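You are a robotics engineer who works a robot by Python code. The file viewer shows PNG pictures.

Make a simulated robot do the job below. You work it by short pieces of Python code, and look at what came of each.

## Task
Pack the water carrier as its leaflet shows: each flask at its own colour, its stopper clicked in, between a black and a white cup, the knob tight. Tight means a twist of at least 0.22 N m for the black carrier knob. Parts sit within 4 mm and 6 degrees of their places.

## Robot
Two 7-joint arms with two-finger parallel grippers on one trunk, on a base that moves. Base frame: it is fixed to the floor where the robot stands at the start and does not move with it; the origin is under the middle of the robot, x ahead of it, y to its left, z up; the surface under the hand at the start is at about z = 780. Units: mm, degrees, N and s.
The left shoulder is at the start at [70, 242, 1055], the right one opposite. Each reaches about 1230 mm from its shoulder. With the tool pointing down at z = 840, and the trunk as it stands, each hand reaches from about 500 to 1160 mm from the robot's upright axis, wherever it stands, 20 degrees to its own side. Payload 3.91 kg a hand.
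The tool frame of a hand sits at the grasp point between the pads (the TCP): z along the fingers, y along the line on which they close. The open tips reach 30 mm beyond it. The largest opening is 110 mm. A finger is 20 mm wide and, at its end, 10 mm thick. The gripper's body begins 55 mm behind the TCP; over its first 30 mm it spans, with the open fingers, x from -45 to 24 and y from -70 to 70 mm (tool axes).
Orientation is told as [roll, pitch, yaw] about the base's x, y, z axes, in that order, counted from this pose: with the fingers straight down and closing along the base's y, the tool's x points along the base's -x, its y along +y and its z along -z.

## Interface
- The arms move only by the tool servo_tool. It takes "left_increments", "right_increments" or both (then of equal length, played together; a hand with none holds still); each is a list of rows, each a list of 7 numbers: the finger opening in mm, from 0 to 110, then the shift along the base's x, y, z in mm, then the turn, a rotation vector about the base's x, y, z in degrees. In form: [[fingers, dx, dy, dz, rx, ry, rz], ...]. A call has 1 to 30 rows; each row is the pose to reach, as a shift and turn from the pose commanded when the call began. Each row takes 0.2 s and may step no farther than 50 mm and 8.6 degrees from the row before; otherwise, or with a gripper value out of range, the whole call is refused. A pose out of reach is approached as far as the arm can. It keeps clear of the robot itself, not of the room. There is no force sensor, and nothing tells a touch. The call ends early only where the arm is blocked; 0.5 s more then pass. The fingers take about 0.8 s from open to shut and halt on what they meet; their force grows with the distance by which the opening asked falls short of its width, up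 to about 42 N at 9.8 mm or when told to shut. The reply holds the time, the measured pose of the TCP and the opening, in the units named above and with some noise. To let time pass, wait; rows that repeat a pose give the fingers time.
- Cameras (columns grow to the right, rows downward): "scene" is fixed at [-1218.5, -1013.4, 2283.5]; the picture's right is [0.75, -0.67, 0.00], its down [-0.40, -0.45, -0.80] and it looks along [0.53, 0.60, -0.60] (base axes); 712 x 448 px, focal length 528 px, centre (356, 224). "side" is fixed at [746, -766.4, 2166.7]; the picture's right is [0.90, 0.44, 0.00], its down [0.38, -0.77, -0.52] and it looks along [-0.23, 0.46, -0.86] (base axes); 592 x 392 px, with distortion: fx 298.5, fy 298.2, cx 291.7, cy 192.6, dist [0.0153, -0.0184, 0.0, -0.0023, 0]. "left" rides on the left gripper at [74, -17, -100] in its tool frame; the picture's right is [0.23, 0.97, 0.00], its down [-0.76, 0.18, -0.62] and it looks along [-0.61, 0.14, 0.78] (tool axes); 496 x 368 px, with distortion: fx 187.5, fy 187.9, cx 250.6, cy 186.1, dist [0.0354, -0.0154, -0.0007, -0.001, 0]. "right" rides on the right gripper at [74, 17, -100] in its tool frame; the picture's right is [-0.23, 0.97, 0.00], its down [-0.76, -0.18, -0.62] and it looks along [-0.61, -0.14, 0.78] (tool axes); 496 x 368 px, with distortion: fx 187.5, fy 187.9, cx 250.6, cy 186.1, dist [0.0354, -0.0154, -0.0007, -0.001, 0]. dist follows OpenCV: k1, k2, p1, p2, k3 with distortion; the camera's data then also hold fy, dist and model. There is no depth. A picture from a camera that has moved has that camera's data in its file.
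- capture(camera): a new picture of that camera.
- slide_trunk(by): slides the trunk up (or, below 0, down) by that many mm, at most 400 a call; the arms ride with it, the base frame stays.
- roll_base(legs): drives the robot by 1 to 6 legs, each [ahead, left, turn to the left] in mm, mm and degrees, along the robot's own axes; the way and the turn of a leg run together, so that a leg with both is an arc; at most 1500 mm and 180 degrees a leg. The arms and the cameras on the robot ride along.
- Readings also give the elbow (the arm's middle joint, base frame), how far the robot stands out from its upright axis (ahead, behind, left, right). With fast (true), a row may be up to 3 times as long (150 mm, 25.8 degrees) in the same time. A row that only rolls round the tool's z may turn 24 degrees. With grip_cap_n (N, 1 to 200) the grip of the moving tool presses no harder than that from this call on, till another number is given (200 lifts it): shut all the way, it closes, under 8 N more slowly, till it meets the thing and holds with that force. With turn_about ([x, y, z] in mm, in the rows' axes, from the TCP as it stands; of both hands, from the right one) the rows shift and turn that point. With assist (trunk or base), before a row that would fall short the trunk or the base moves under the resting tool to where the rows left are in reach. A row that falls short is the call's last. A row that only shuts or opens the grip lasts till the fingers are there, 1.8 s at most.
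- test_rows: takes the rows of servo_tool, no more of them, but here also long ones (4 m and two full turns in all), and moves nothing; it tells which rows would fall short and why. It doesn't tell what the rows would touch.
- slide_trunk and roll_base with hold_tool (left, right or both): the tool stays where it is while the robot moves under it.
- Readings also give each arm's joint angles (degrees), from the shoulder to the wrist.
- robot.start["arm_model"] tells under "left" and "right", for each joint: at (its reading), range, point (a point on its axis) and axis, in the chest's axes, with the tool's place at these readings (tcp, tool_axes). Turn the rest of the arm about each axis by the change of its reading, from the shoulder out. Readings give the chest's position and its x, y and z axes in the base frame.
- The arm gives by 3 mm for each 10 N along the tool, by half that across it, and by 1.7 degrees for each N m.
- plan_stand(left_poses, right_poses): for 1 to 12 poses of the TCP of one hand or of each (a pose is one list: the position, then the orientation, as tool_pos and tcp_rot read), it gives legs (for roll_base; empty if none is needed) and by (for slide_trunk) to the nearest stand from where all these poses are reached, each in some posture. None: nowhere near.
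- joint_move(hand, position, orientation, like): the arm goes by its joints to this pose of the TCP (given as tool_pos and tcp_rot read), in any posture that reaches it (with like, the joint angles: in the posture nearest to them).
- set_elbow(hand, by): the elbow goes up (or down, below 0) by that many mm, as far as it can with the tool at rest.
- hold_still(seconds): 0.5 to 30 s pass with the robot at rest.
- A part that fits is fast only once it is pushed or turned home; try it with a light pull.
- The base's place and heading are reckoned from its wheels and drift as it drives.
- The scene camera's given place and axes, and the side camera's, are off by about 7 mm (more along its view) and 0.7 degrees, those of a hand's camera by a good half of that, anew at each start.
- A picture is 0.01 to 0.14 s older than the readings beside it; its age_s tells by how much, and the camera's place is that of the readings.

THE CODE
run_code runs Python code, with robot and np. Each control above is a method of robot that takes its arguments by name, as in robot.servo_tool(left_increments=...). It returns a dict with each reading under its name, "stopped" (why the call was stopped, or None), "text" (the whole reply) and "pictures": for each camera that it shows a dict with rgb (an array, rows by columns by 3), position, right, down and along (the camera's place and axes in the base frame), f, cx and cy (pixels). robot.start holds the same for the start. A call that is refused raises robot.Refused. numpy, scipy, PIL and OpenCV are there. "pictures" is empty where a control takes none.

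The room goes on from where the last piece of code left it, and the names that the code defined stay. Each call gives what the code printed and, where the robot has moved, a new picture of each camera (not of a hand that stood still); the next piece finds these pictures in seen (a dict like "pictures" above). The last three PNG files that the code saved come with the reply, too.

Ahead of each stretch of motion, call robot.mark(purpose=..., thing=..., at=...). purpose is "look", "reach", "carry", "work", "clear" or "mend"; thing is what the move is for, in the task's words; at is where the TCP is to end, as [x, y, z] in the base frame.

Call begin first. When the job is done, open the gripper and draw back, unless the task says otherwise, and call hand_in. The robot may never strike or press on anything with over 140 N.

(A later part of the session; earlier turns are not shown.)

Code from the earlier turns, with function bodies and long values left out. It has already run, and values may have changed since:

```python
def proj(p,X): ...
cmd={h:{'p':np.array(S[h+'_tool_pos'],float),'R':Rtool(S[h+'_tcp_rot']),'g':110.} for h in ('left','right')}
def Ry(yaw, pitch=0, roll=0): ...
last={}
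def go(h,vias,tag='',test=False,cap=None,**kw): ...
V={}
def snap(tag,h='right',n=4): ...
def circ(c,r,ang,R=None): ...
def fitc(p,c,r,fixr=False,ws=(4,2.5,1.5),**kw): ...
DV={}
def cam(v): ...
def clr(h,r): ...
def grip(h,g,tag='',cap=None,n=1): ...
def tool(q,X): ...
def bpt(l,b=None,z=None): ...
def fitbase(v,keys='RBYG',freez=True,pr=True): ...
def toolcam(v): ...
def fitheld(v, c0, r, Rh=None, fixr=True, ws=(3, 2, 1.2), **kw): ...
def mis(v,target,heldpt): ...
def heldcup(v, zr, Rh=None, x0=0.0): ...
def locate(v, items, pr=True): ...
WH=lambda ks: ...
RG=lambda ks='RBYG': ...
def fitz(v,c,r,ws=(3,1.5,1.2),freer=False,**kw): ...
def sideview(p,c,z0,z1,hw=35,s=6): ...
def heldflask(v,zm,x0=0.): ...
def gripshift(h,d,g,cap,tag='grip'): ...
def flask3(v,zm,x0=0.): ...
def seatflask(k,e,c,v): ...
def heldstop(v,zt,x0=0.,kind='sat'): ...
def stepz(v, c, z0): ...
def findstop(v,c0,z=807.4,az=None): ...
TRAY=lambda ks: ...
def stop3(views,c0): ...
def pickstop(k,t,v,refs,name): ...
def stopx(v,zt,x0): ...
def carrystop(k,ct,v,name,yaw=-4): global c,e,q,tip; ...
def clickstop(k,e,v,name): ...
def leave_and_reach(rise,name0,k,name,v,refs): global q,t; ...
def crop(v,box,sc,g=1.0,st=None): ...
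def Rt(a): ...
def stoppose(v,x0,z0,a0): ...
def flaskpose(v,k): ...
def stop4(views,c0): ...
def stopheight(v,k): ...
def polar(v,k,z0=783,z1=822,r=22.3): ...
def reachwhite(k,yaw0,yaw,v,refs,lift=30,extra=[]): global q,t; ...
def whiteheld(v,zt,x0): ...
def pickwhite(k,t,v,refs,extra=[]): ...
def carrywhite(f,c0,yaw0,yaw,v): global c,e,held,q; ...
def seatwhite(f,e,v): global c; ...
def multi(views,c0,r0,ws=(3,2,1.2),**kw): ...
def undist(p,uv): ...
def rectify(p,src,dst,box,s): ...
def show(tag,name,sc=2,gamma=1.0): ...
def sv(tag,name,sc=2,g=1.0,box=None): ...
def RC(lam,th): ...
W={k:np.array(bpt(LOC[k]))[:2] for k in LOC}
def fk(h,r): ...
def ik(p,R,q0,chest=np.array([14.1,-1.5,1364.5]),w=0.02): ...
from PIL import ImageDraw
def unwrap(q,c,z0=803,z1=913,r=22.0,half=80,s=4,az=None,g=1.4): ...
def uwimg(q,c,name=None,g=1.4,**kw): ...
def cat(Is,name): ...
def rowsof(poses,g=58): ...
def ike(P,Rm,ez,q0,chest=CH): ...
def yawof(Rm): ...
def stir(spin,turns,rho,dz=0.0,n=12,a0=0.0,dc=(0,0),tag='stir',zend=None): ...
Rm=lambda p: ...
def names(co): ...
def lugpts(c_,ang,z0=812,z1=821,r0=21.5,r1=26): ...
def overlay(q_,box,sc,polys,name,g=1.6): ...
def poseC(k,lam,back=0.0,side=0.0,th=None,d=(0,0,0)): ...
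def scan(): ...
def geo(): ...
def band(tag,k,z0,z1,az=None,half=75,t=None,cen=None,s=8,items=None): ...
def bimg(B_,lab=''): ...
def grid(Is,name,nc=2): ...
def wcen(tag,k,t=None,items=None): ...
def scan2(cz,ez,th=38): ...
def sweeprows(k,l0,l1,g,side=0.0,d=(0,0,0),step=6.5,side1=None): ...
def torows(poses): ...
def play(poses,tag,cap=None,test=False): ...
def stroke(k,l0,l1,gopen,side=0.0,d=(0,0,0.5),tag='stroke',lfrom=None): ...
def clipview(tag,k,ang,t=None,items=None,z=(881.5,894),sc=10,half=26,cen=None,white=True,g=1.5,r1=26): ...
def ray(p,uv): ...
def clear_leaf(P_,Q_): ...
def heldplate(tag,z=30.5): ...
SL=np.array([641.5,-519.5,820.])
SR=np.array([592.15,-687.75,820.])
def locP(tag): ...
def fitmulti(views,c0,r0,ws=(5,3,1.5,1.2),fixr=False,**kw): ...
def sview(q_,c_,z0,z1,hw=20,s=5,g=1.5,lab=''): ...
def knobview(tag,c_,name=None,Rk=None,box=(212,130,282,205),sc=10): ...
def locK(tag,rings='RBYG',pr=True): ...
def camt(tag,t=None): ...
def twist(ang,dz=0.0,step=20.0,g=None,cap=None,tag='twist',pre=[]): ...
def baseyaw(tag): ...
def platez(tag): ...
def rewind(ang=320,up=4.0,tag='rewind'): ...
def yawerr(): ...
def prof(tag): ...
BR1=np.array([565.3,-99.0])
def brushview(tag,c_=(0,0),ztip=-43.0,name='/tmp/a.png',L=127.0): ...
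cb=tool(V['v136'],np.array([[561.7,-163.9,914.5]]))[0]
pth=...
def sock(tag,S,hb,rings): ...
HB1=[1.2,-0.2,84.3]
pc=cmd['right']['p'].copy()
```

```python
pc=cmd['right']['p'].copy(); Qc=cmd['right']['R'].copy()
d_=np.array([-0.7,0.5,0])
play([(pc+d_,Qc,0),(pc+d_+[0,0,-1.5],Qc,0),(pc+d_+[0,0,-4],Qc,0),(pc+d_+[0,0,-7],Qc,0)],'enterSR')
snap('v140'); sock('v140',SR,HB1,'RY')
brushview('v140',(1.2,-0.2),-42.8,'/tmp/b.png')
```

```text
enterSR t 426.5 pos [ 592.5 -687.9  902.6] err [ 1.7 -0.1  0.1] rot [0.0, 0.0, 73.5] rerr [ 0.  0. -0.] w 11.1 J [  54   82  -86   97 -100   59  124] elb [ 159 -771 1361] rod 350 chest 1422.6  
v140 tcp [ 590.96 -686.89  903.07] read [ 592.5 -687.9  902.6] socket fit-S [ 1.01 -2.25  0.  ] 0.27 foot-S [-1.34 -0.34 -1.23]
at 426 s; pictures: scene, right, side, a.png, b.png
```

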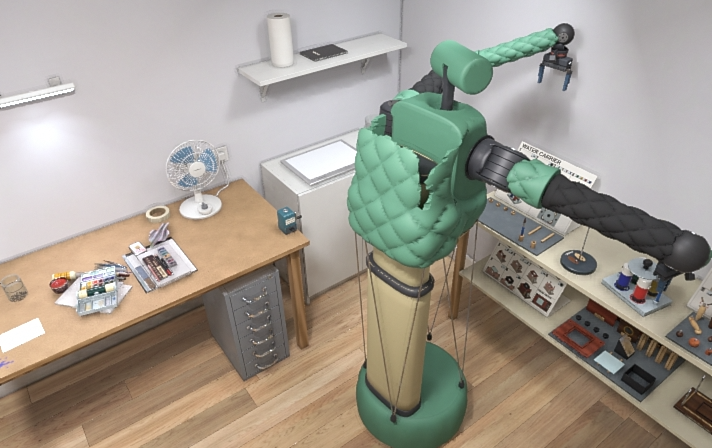

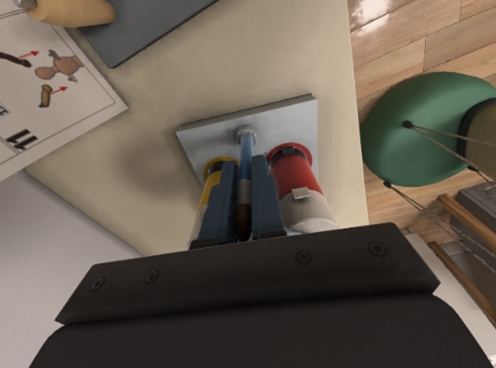

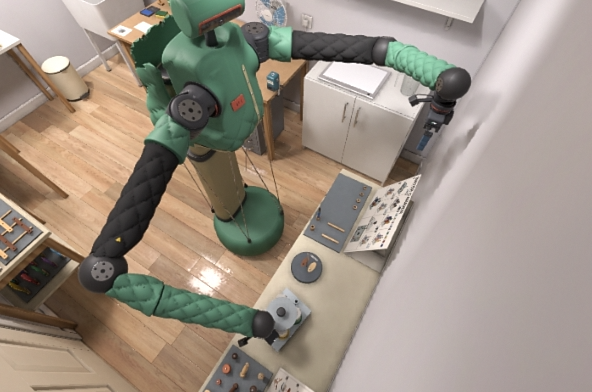

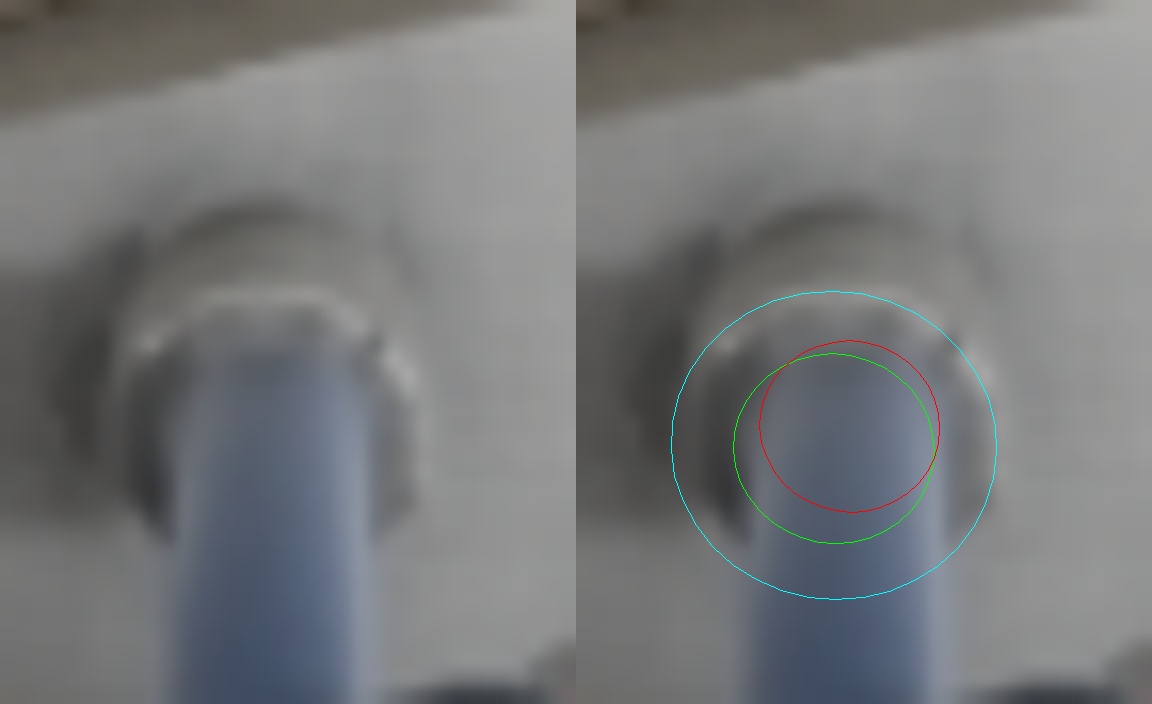

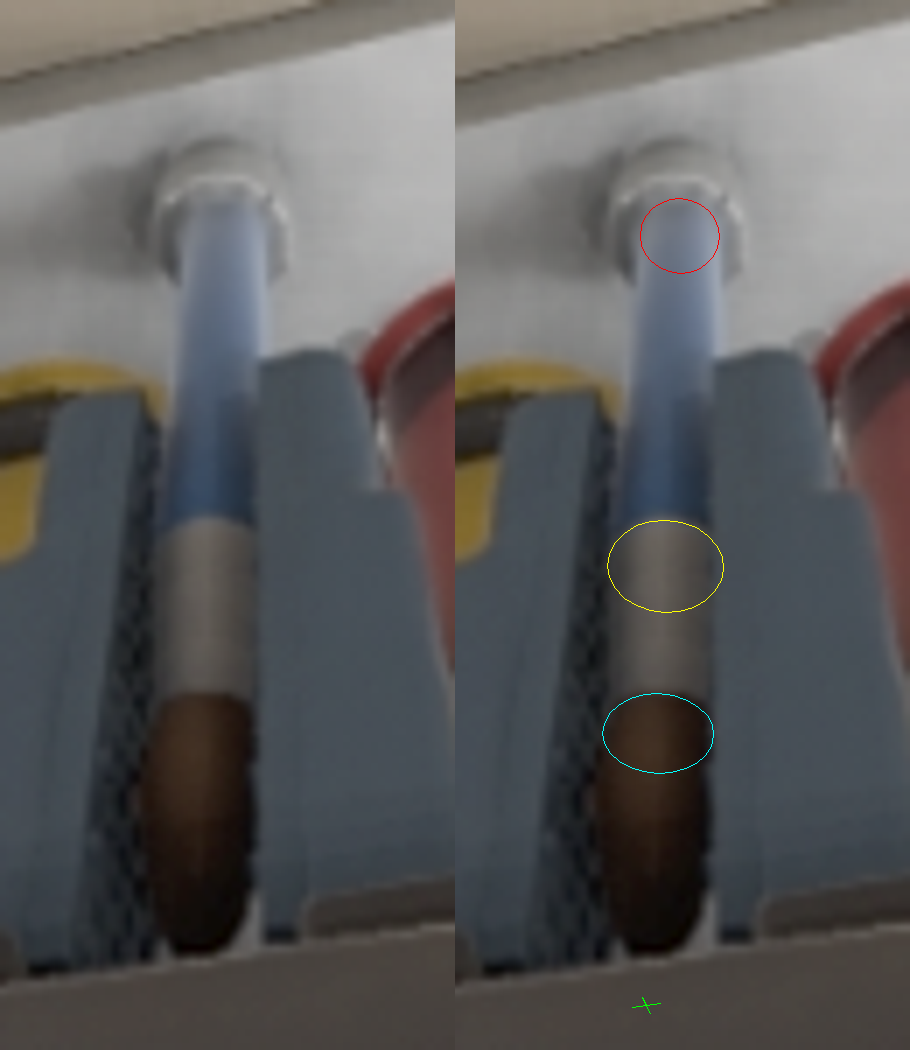

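```python
pc=cmd['right']['p'].copy()
d_=np.array([0.15,0.4,0])
play([(pc+d_+[0,0,-1],Qc,0),(pc+d_+[0,0,-3],Qc,0),(pc+d_+[0,0,-5],Qc,0)],'enterSR2')
snap('v141'); sock('v141',SR,HB1,'RY')
brushview('v141',(1.2,-0.2),-42.8,'/tmp/b.png')
```

```text
enterSR2 t 427.3 pos [ 592.1 -685.1  898. ] err [1.1 2.2 0.5] rot [-0.2, -0.1, 73.5] rerr [ 0.  -0.2 -0. ] w 11.1 J [  54   82  -86   96 -100   58  124] elb [ 163 -774 1357] rod 349 chest 1422.6  
v141 tcp [ 590.8  -686.46  898.52] read [ 592.1 -685.1  898. ] socket fit-S [ 0.9  -2.34  0.  ] 0.28 foot-S [-1.17  0.14 -5.78]
at 427 s; pictures: scene, right, side, a.png, b.png
```

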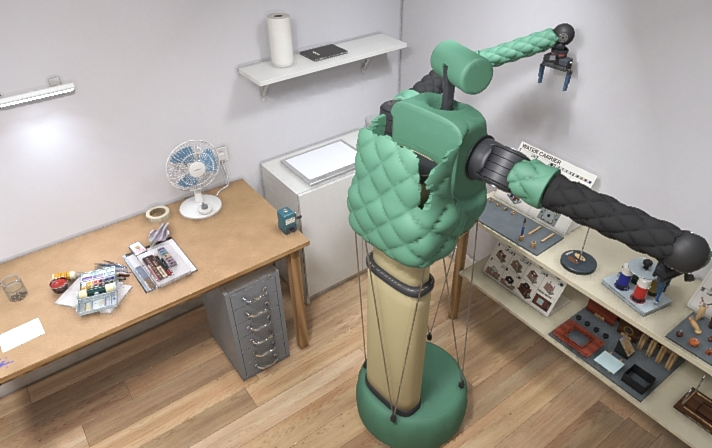

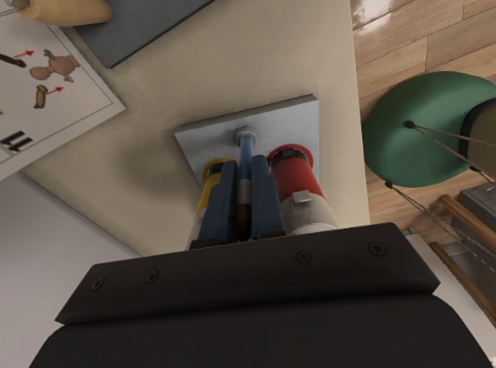

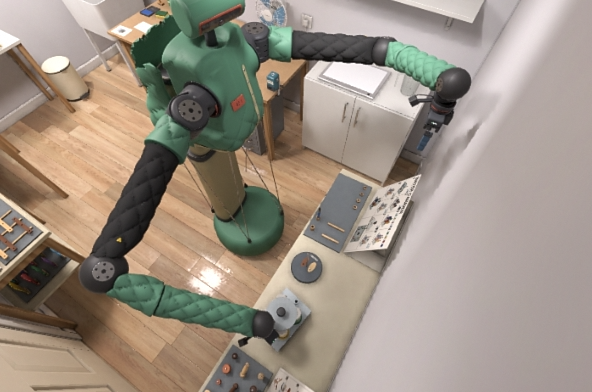

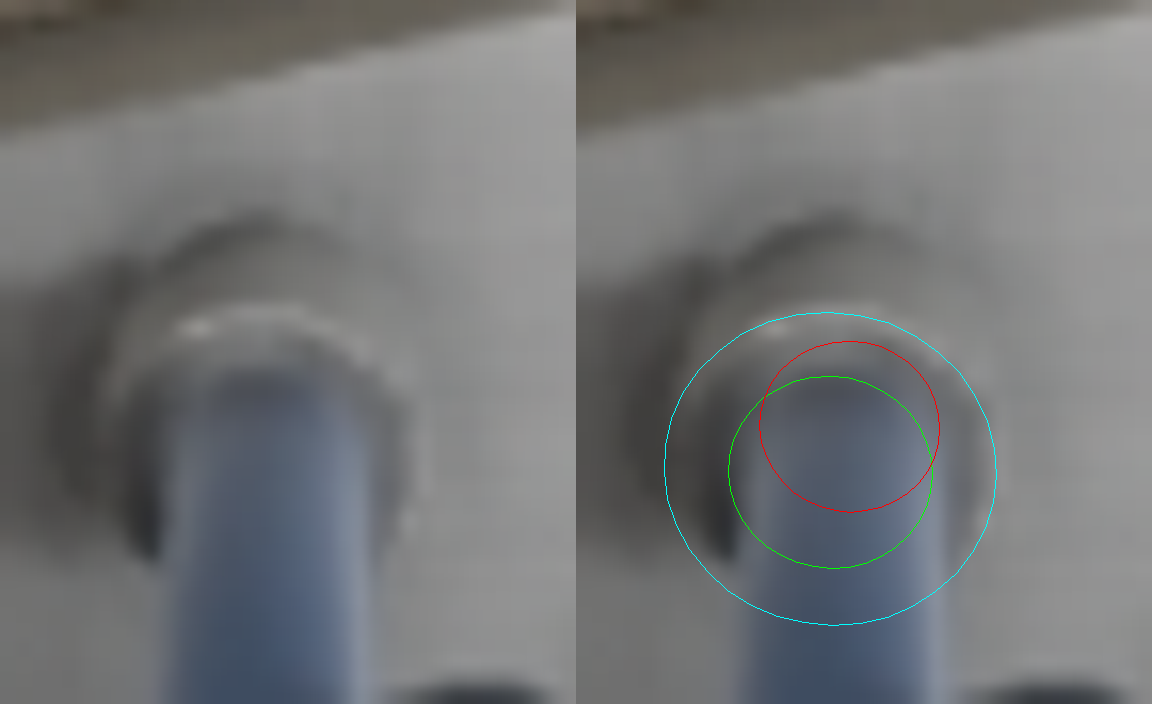

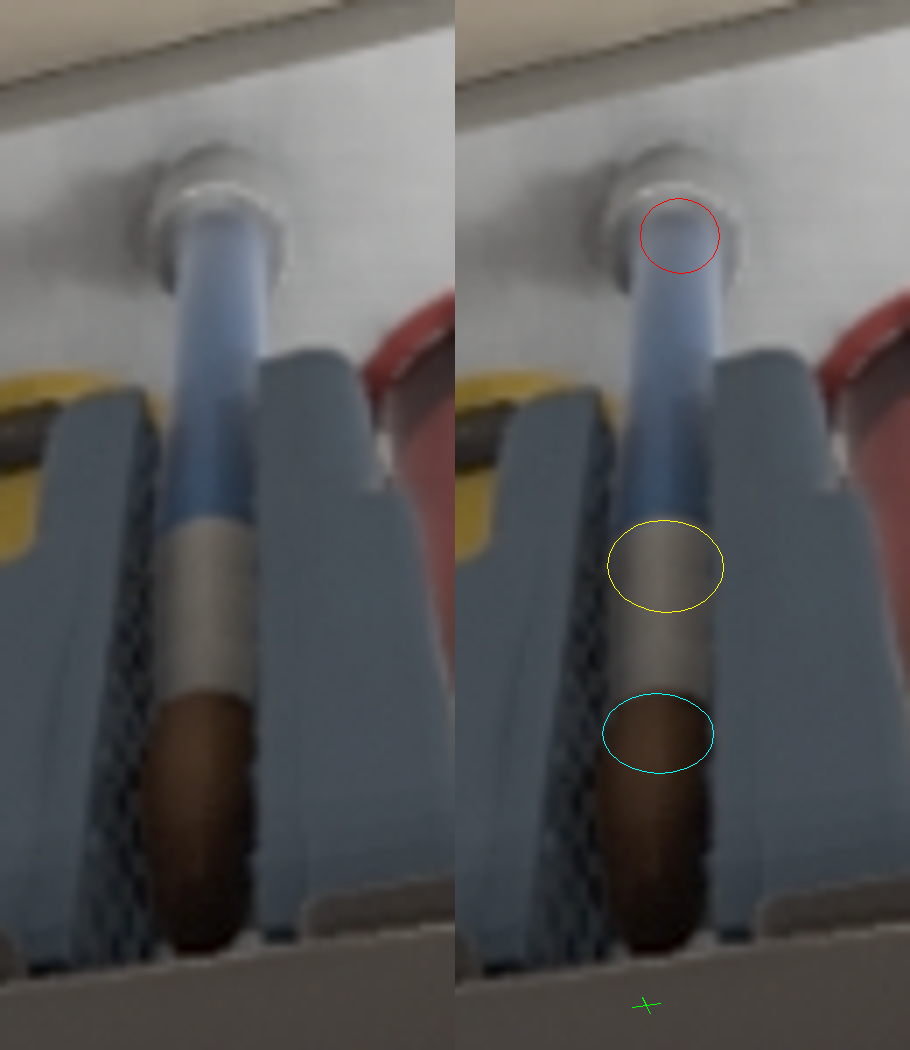

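```python
Is=[]
for tg,S in [('v91',SL),('v98',SR),('v112',SL),('v96',SL),('v122',SL),('v88',SL)]:
    q_=cam(tg); c1=fitc(q_,S,6.33,fixr=True,ws=(3,2,1.2),pol=1)[0]; uv=np.asarray(proj(q_,c1[None]))[0].round().astype(int); A=np.arange(0,361,10)
    I=overlay(q_,(uv[0]-16,uv[1]-16,uv[0]+16,uv[1]+16),15,[(circ(c1-[0,0,d],6.33,A),col) for d,col in ((16,(0,255,0)),(30,(255,0,0)))],None,g=2.2)
    ImageDraw.Draw(I).text((3,3),tg+str((q_['position']-S).round(0)),fill=(255,255,0)); Is.append(I)
grid(Is,'/tmp/a.png',3)
```

```text
at 427 s; pictures: a.png
```

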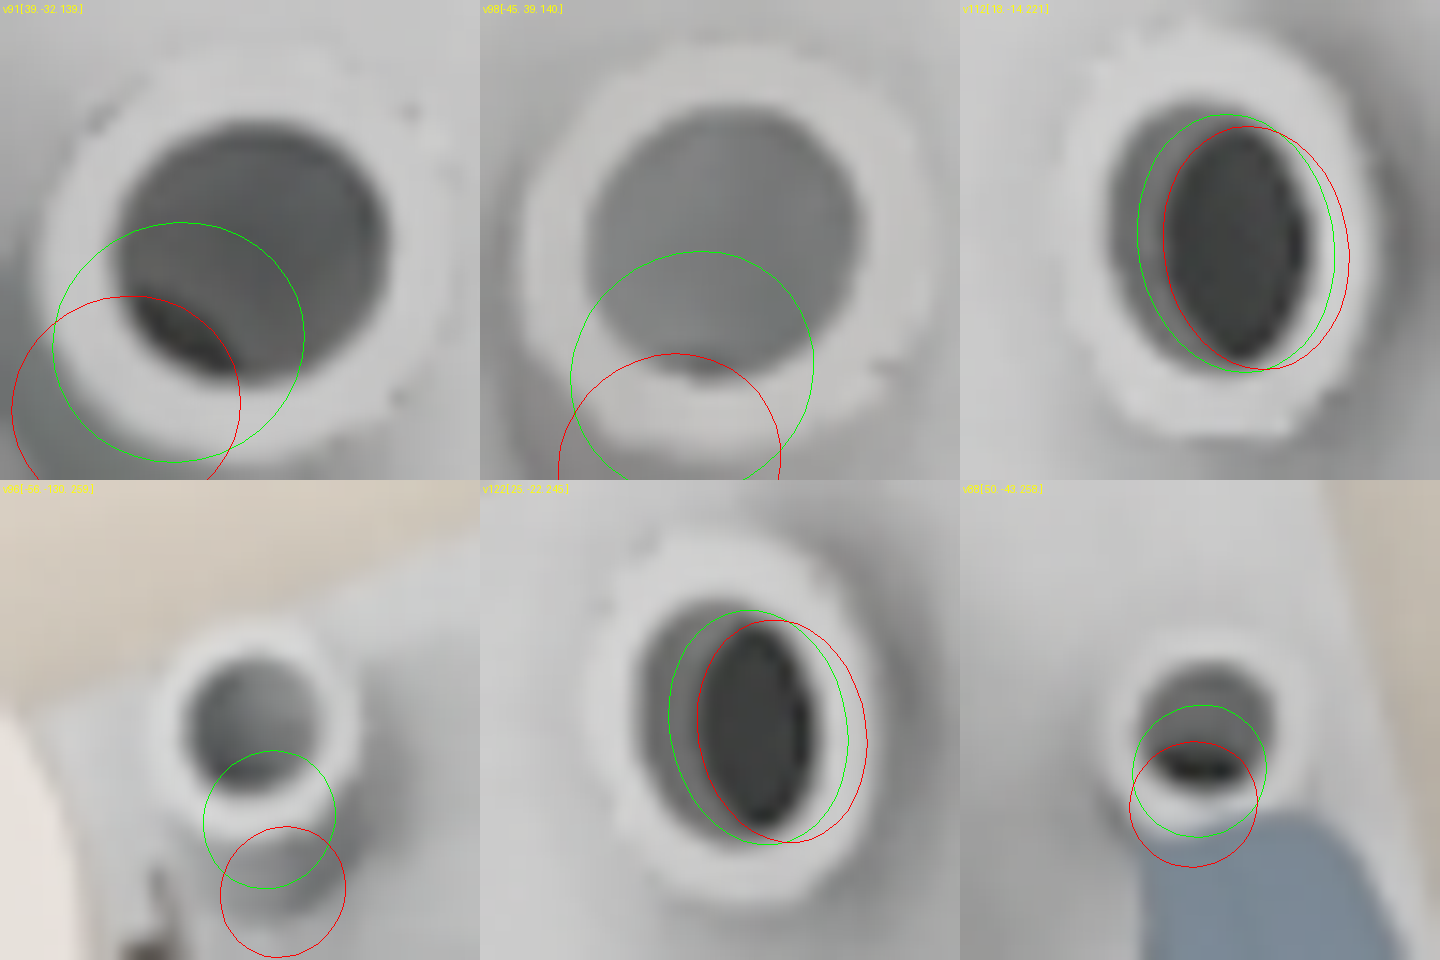

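```python
pc=cmd['right']['p'].copy()
go('right',[(pc+[0.3,-0.5,-25.5],None,None)],'homeSR',vmax=8)
snap('v142'); sock('v142',SR,HB1,'RY')
brushview('v142',(1.2,-0.2),-42.8,'/tmp/b.png')
```

```text
homeSR t 428.8 pos [ 593.1 -686.8  874.2] err [1.8 1.1 2.2] rot [-0.1, 0.2, 73.5] rerr [-0.2 -0.   0. ] w 11.1 J [  52   80  -86   94 -101   57  124] elb [ 175 -768 1347] rod 342 chest 1422.7  
v142 tcp [ 591.94 -686.4   873.67] read [ 593.1 -686.8  874.2] socket fit-S [ 1.16 -1.47  0.  ] 0.36 foot-S [ -0.3   -0.18 -30.62]
at 429 s; pictures: scene, right, side, a.png, b.png
```

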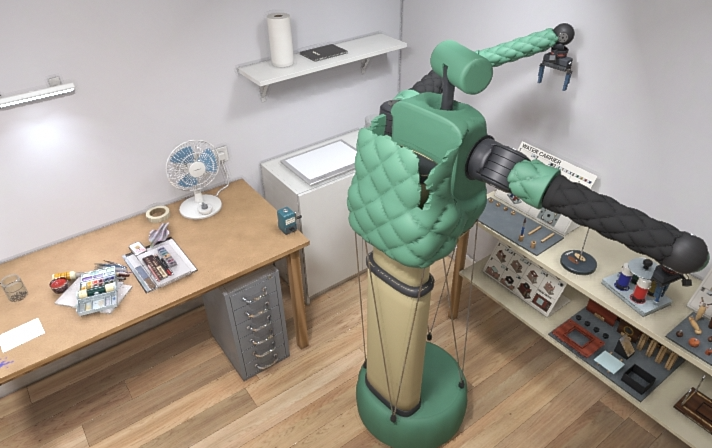

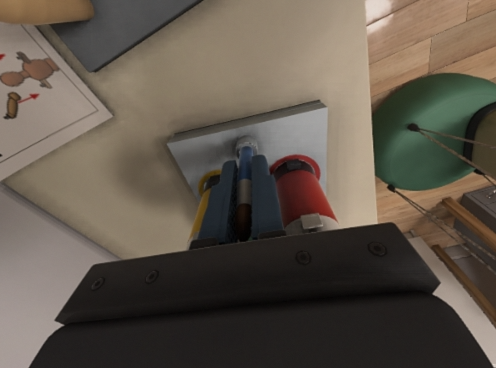

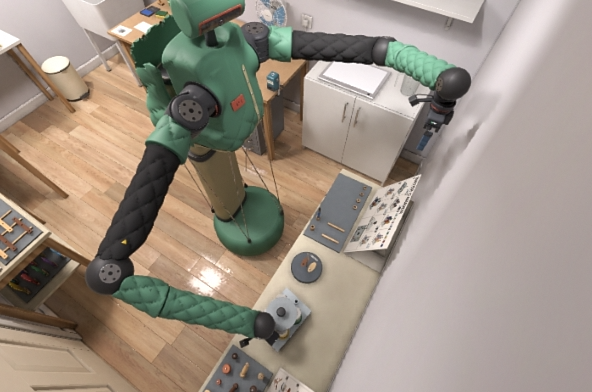

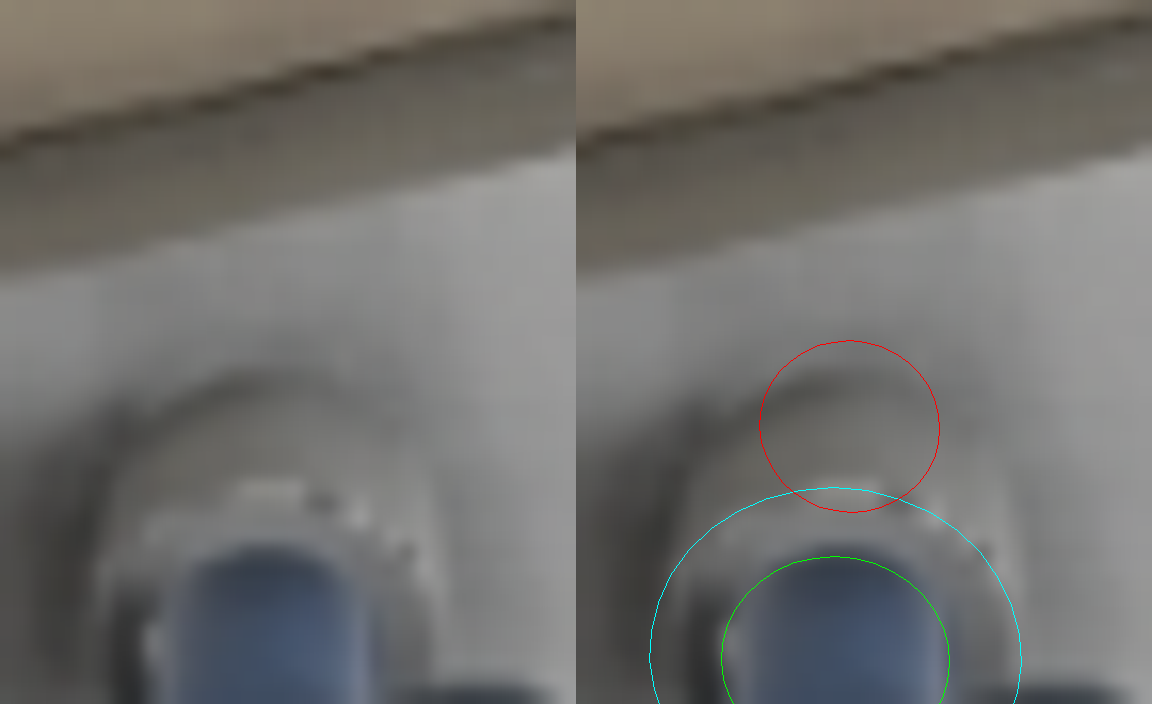

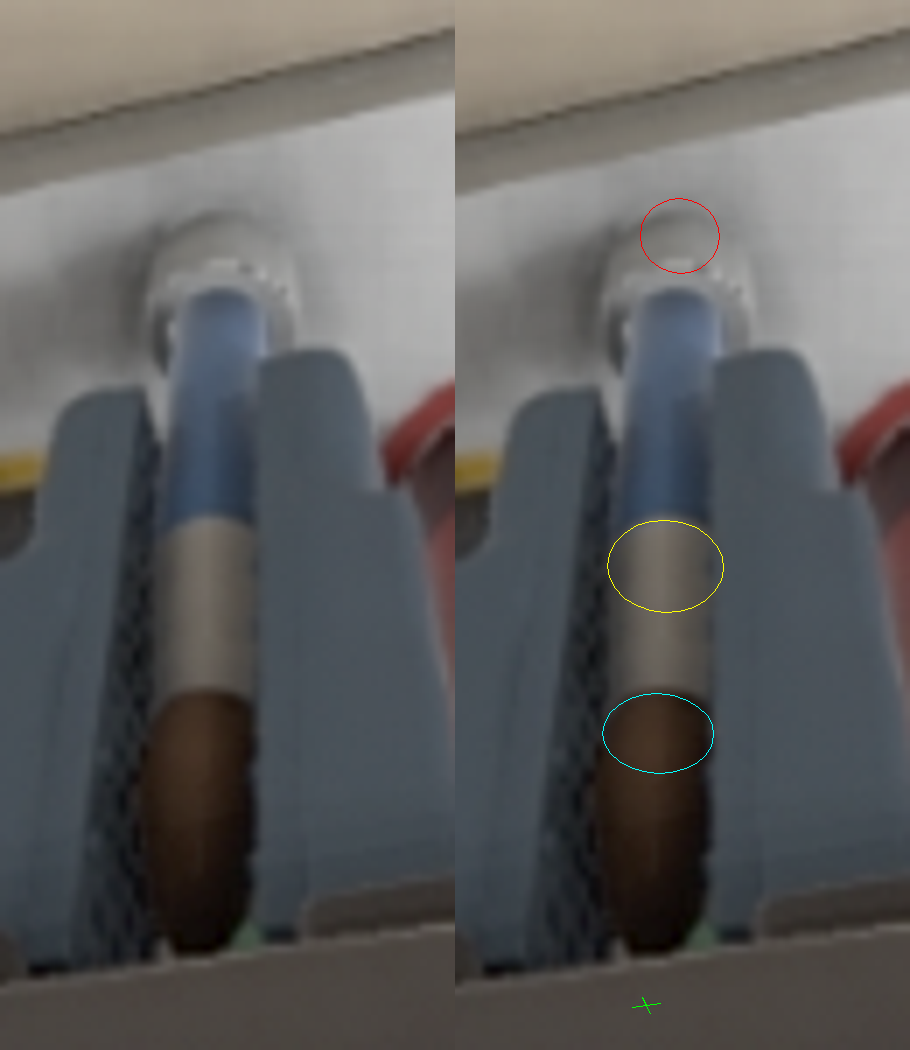

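```python
robot.mark(purpose='clear',thing='first brush',at=[592,-687,975])
grip('right',26,'open')
snap('v143'); brushview('v143',(1.2,-0.2),-42.8,'/tmp/b.png')
pc=cmd['right']['p'].copy()
go('right',[(pc+[-0.5,-1,50],None,26),(pc+[-2,-5,105],None,28)],'upSR')
snap('v144'); t144=locate('v144',RG('RY'))
sv('v144','/tmp/a.png',7,1.3,box=(160,70,340,230))
grid([clipview('v144','R',-106.5,t144,half=16,sc=16,z=(880,891),cen=W['R']),clipview('v144','R',-106.5,t144,half=16,sc=16,z=(811,821),white=False,g=2.0),
      clipview('v144','Y',-106.5,t144,half=16,sc=16,z=(880,891),cen=W['Y']),clipview('v144','Y',-106.5,t144,half=16,sc=16,z=(811,821),white=False,g=2.0)],'/tmp/c.png',2)
```

```text
open t 429.4 pos [ 593.5 -686.6  873.1] err [2.2 1.2 1.1] rot [0.0, 0.2, 73.5] rerr [-0.2  0.1 -0. ] w 26.3 J [  52   80  -86   94 -101   57  124] elb [ 176 -771 1344] rod 341 chest 1422.6  
upSR t 431.3 pos [ 589.8 -691.3  978.3] err [0.5 1.6 1.3] rot [0.1, -0.1, 73.4] rerr [ 0.1  0.1 -0.1] w 33.1 J [ 56  86 -81 101 -98  65 123] elb [ 134 -778 1384] rod 388 chest 1421.8  
v144 shift [-2.09 -0.35 -0.42] tcp [ 587.71 -691.65  977.88] n 115 125 0.16
at 431 s; pictures: scene, right, side, b.png, a.png, c.png
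```

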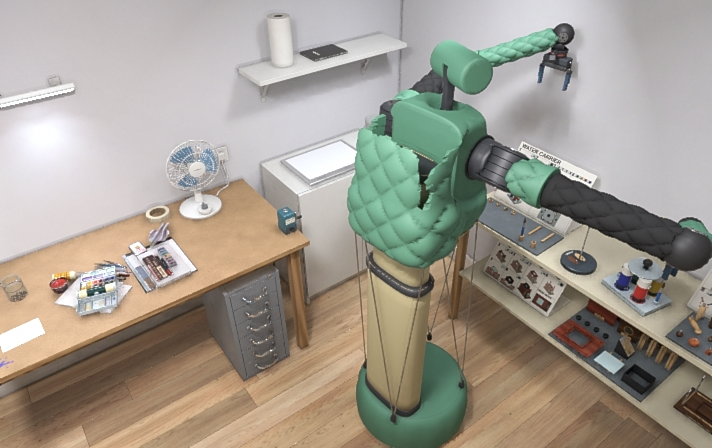

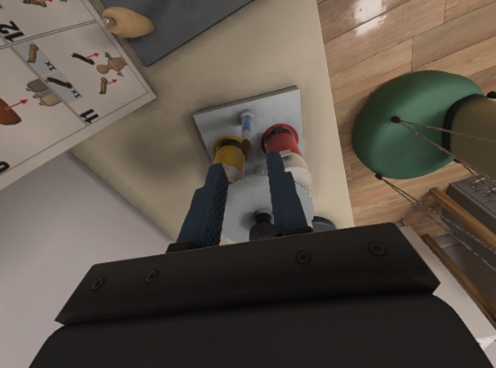

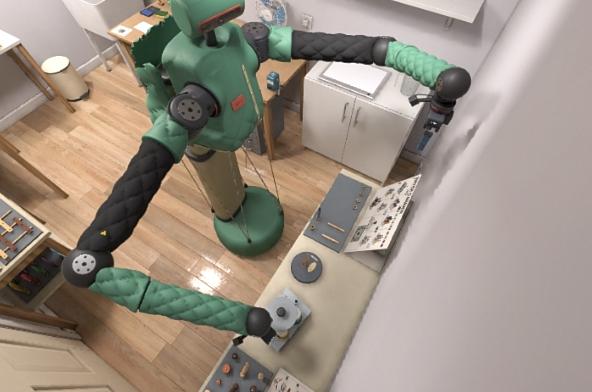

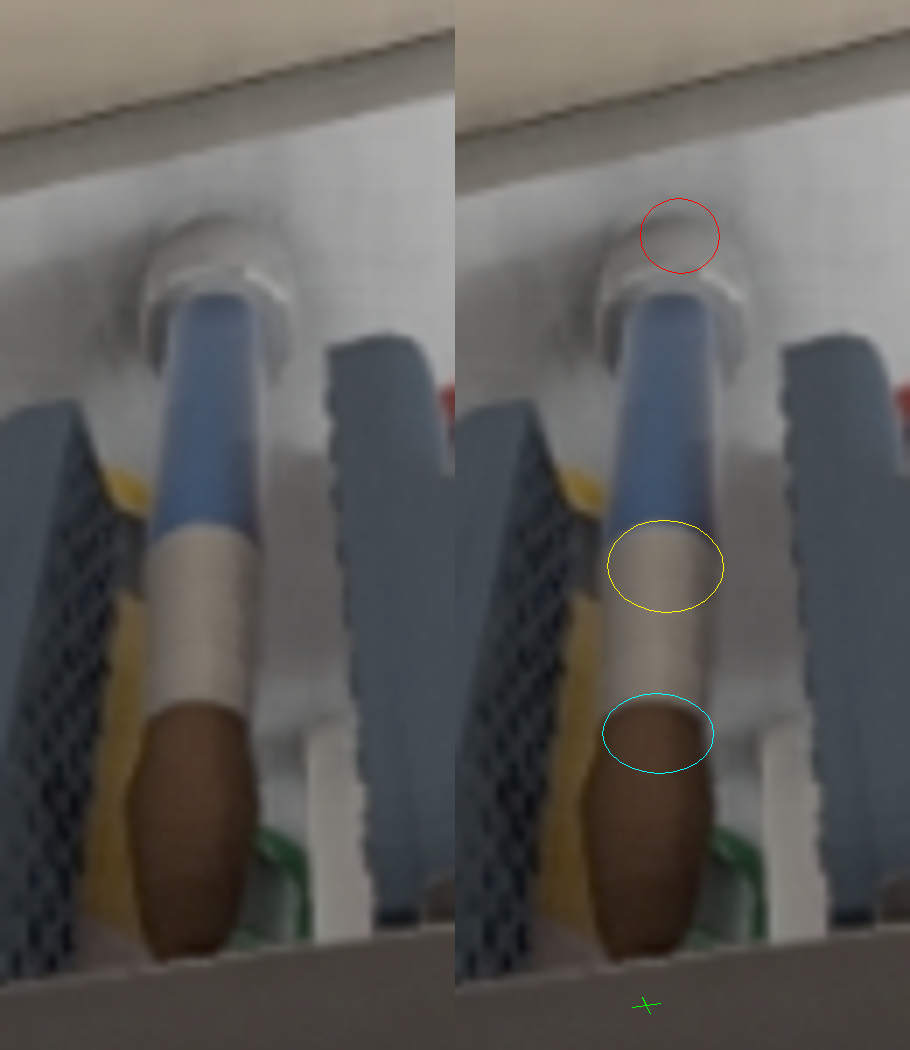

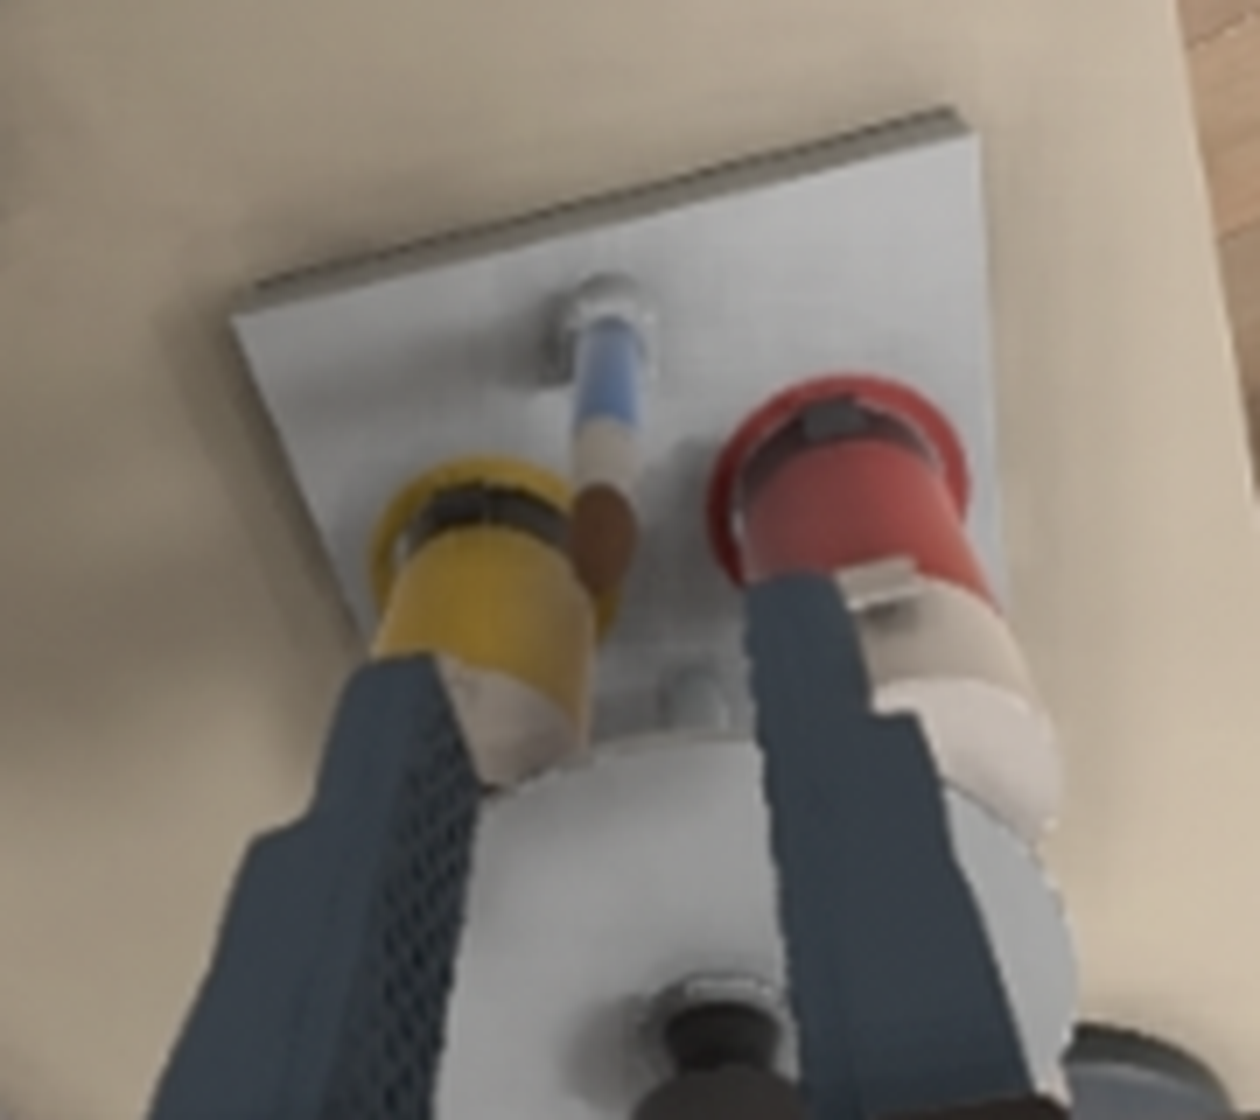

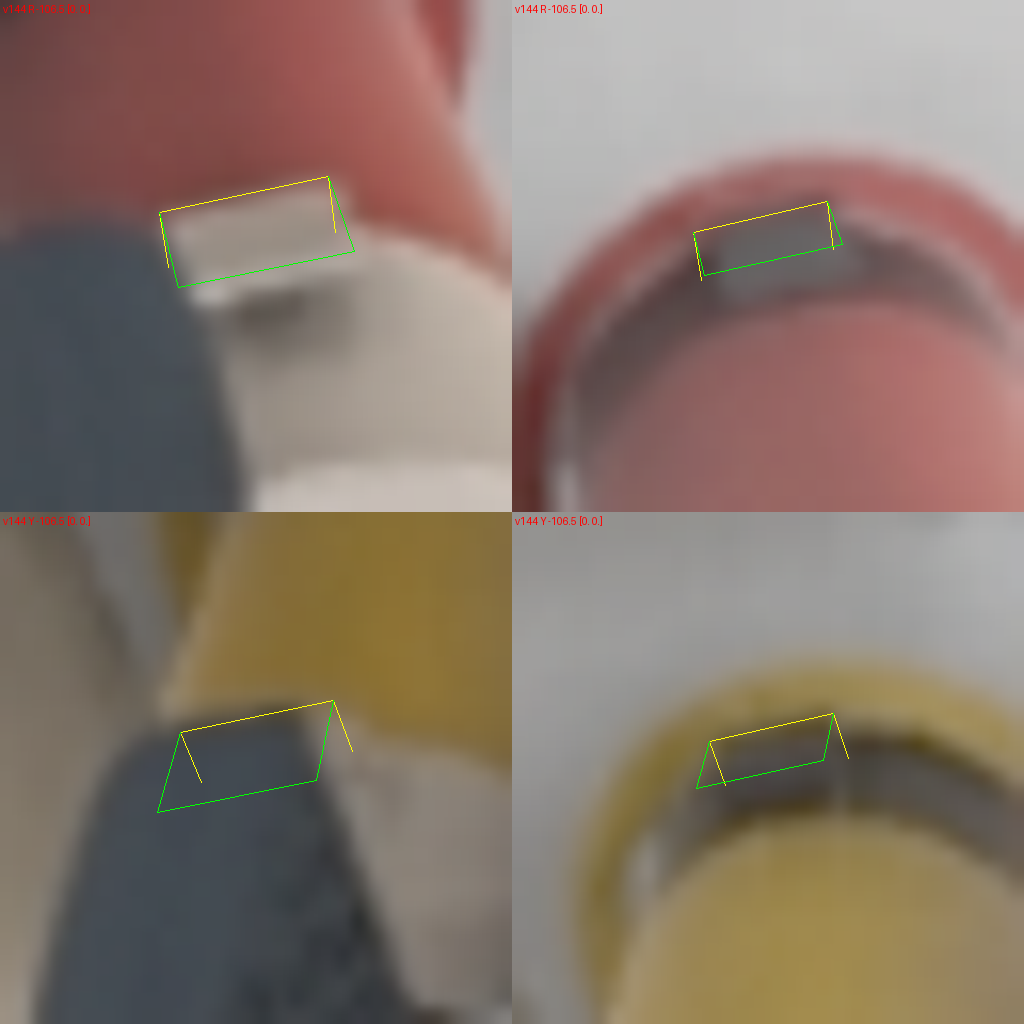

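```python
robot.mark(purpose='reach',thing='second brush',at=[565.3,-99.0,872])
pth=[(np.array([580,-660,1040.]),Ry(-278),30),(np.array([570,-360,1068.]),Ry(-240),28),(np.r_[BR1+[0,-28],1025],Ry(-203),27),(np.r_[BR1+[-1.3,-0.8],960],Ry(-196.5),27),(np.r_[BR1+[-1.3,-0.8],900],Ry(-196.5),27)]
go('right',pth,'hoverBr1')
snap('v145'); DV.pop('v145',None)
cb=tool(V['v145'],np.array([[565.3,-99.0,914.5]]))[0]; print(cb.round(2))
brushview('v145',cb[:2],cb[2])
```

```text
hoverBr1 t 435.6 pos [565.7 -98.6 900. ] err [1.7 1.2 0. ] rot [0.0, 0.1, 163.3] rerr [-0.  -0.1 -0.2] w 28.3 J [  60   42  -94  118 -122   80   97] elb [ 440 -572 1202] rod 186 chest 1419.7  
[ -0.24   0.5  -14.5 ]
at 436 s; pictures: scene, right, side, a.png
```

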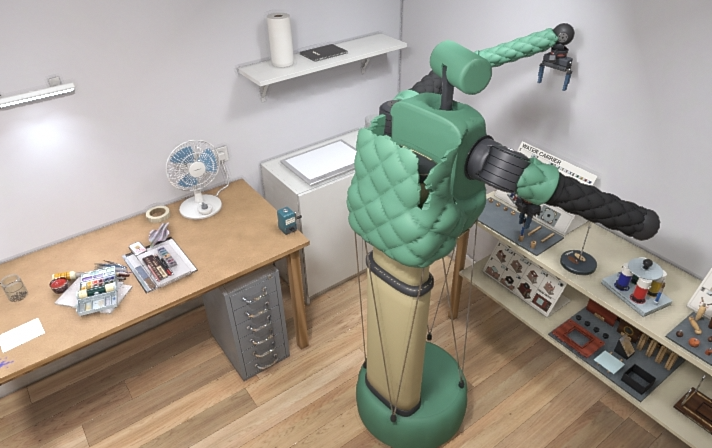

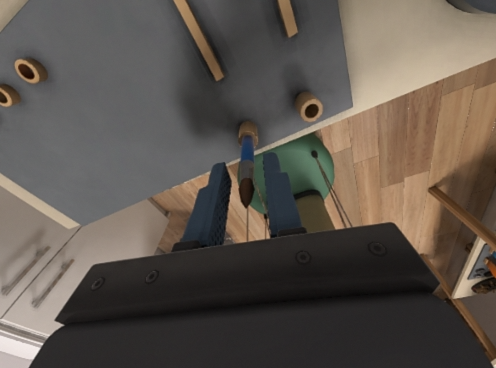

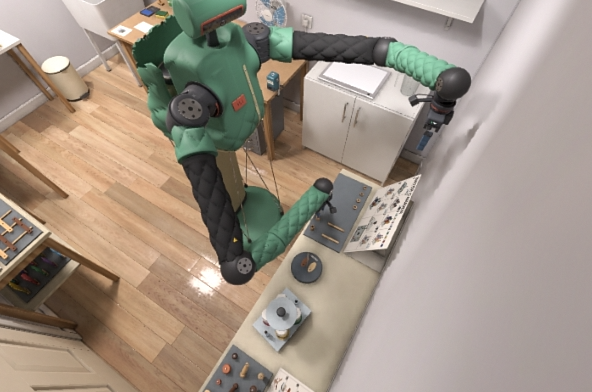

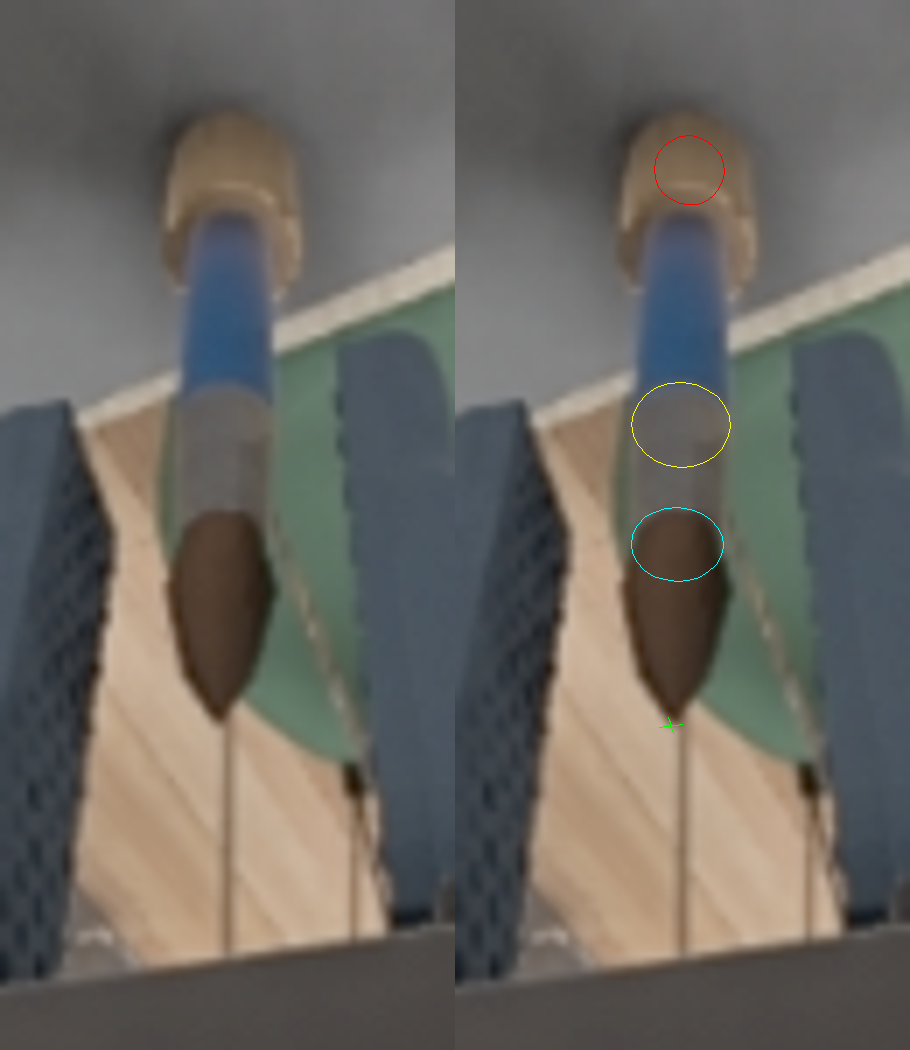

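```python
pc=cmd['right']['p'].copy()
go('right',[(np.r_[pc[:2]+[0,-0.2],872],None,22)],'downBr1')
snap('v146'); cb=tool(V['v146'],np.array([[565.3,-99.0,914.5]]))[0]; print(cb.round(2))
assert abs(cb[0])<3 and abs(cb[1])<2.5
grip('right',0,'gripBr',cap=20)
assert 9<last['right'][2]<13
snap('v147')
robot.mark(purpose='carry',thing='second brush',at=[float(SL[0]),float(SL[1]),874])
pc=cmd['right']['p'].copy()
pth=[(pc+[0.3,0,25],None,None),(pc+[0.5,0,70],None,None),(np.array([580,-190,1085.]),Ry(-175),None),(np.array([625,-400,1112.]),Ry(-130),None),(np.r_[SL[:2]+[-2,12],1075],Ry(-110),None),(np.r_[SL[:2]+[-1,-1.2],1000],Ry(-106.5),None),(np.r_[SL[:2]+[-1,-1.2],925],Ry(-106.5),None)]
go('right',pth,'hoverSL')
snap('v148'); sock('v148',SL,[0,0,84.3],'BG')
brushview('v148',(0,0),-42.8,'/tmp/b.png')
```

```text
downBr1 t 437.0 pos [564.5 -97.6 872.5] err [0.5 2.4 0.5] rot [-0.1, -0.1, 163.3] rerr [ 0.1  0.1 -0.2] w 22.1 J [  58   41  -95  116 -124   78   96] elb [ 433 -572 1190] rod 169 chest 1419.6  
[  1.1    1.04 -42.  ]
gripBr t 437.9 pos [563.4 -98.2 871.9] err [-0.6  1.8 -0.1] rot [0.0, 0.1, 163.3] rerr [-0.  -0.1 -0.2] w 10.9 J [  58   41  -95  116 -124   78   97] elb [ 436 -570 1187] rod 170 chest 1419.6  
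hoverSL t 442.5 pos [ 642.  -521.2  923.6] err [ 1.5 -0.5 -1.4] rot [0.0, 0.1, -106.4] rerr [ 0.1 -0.   0.1] w 10.9 J [  67   73  -96  105 -105   65  -38] elb [ 244 -749 1340] rod 214 chest 1417.8  
v148 tcp [ 641.21 -520.84  924.06] read [ 642.  -521.2  923.6] socket fit-S [0.66 0.23 0.  ] 0.14 foot-S [-0.25 -1.2  19.76]
at 442 s; pictures: scene, right, side, a.png, b.png
```

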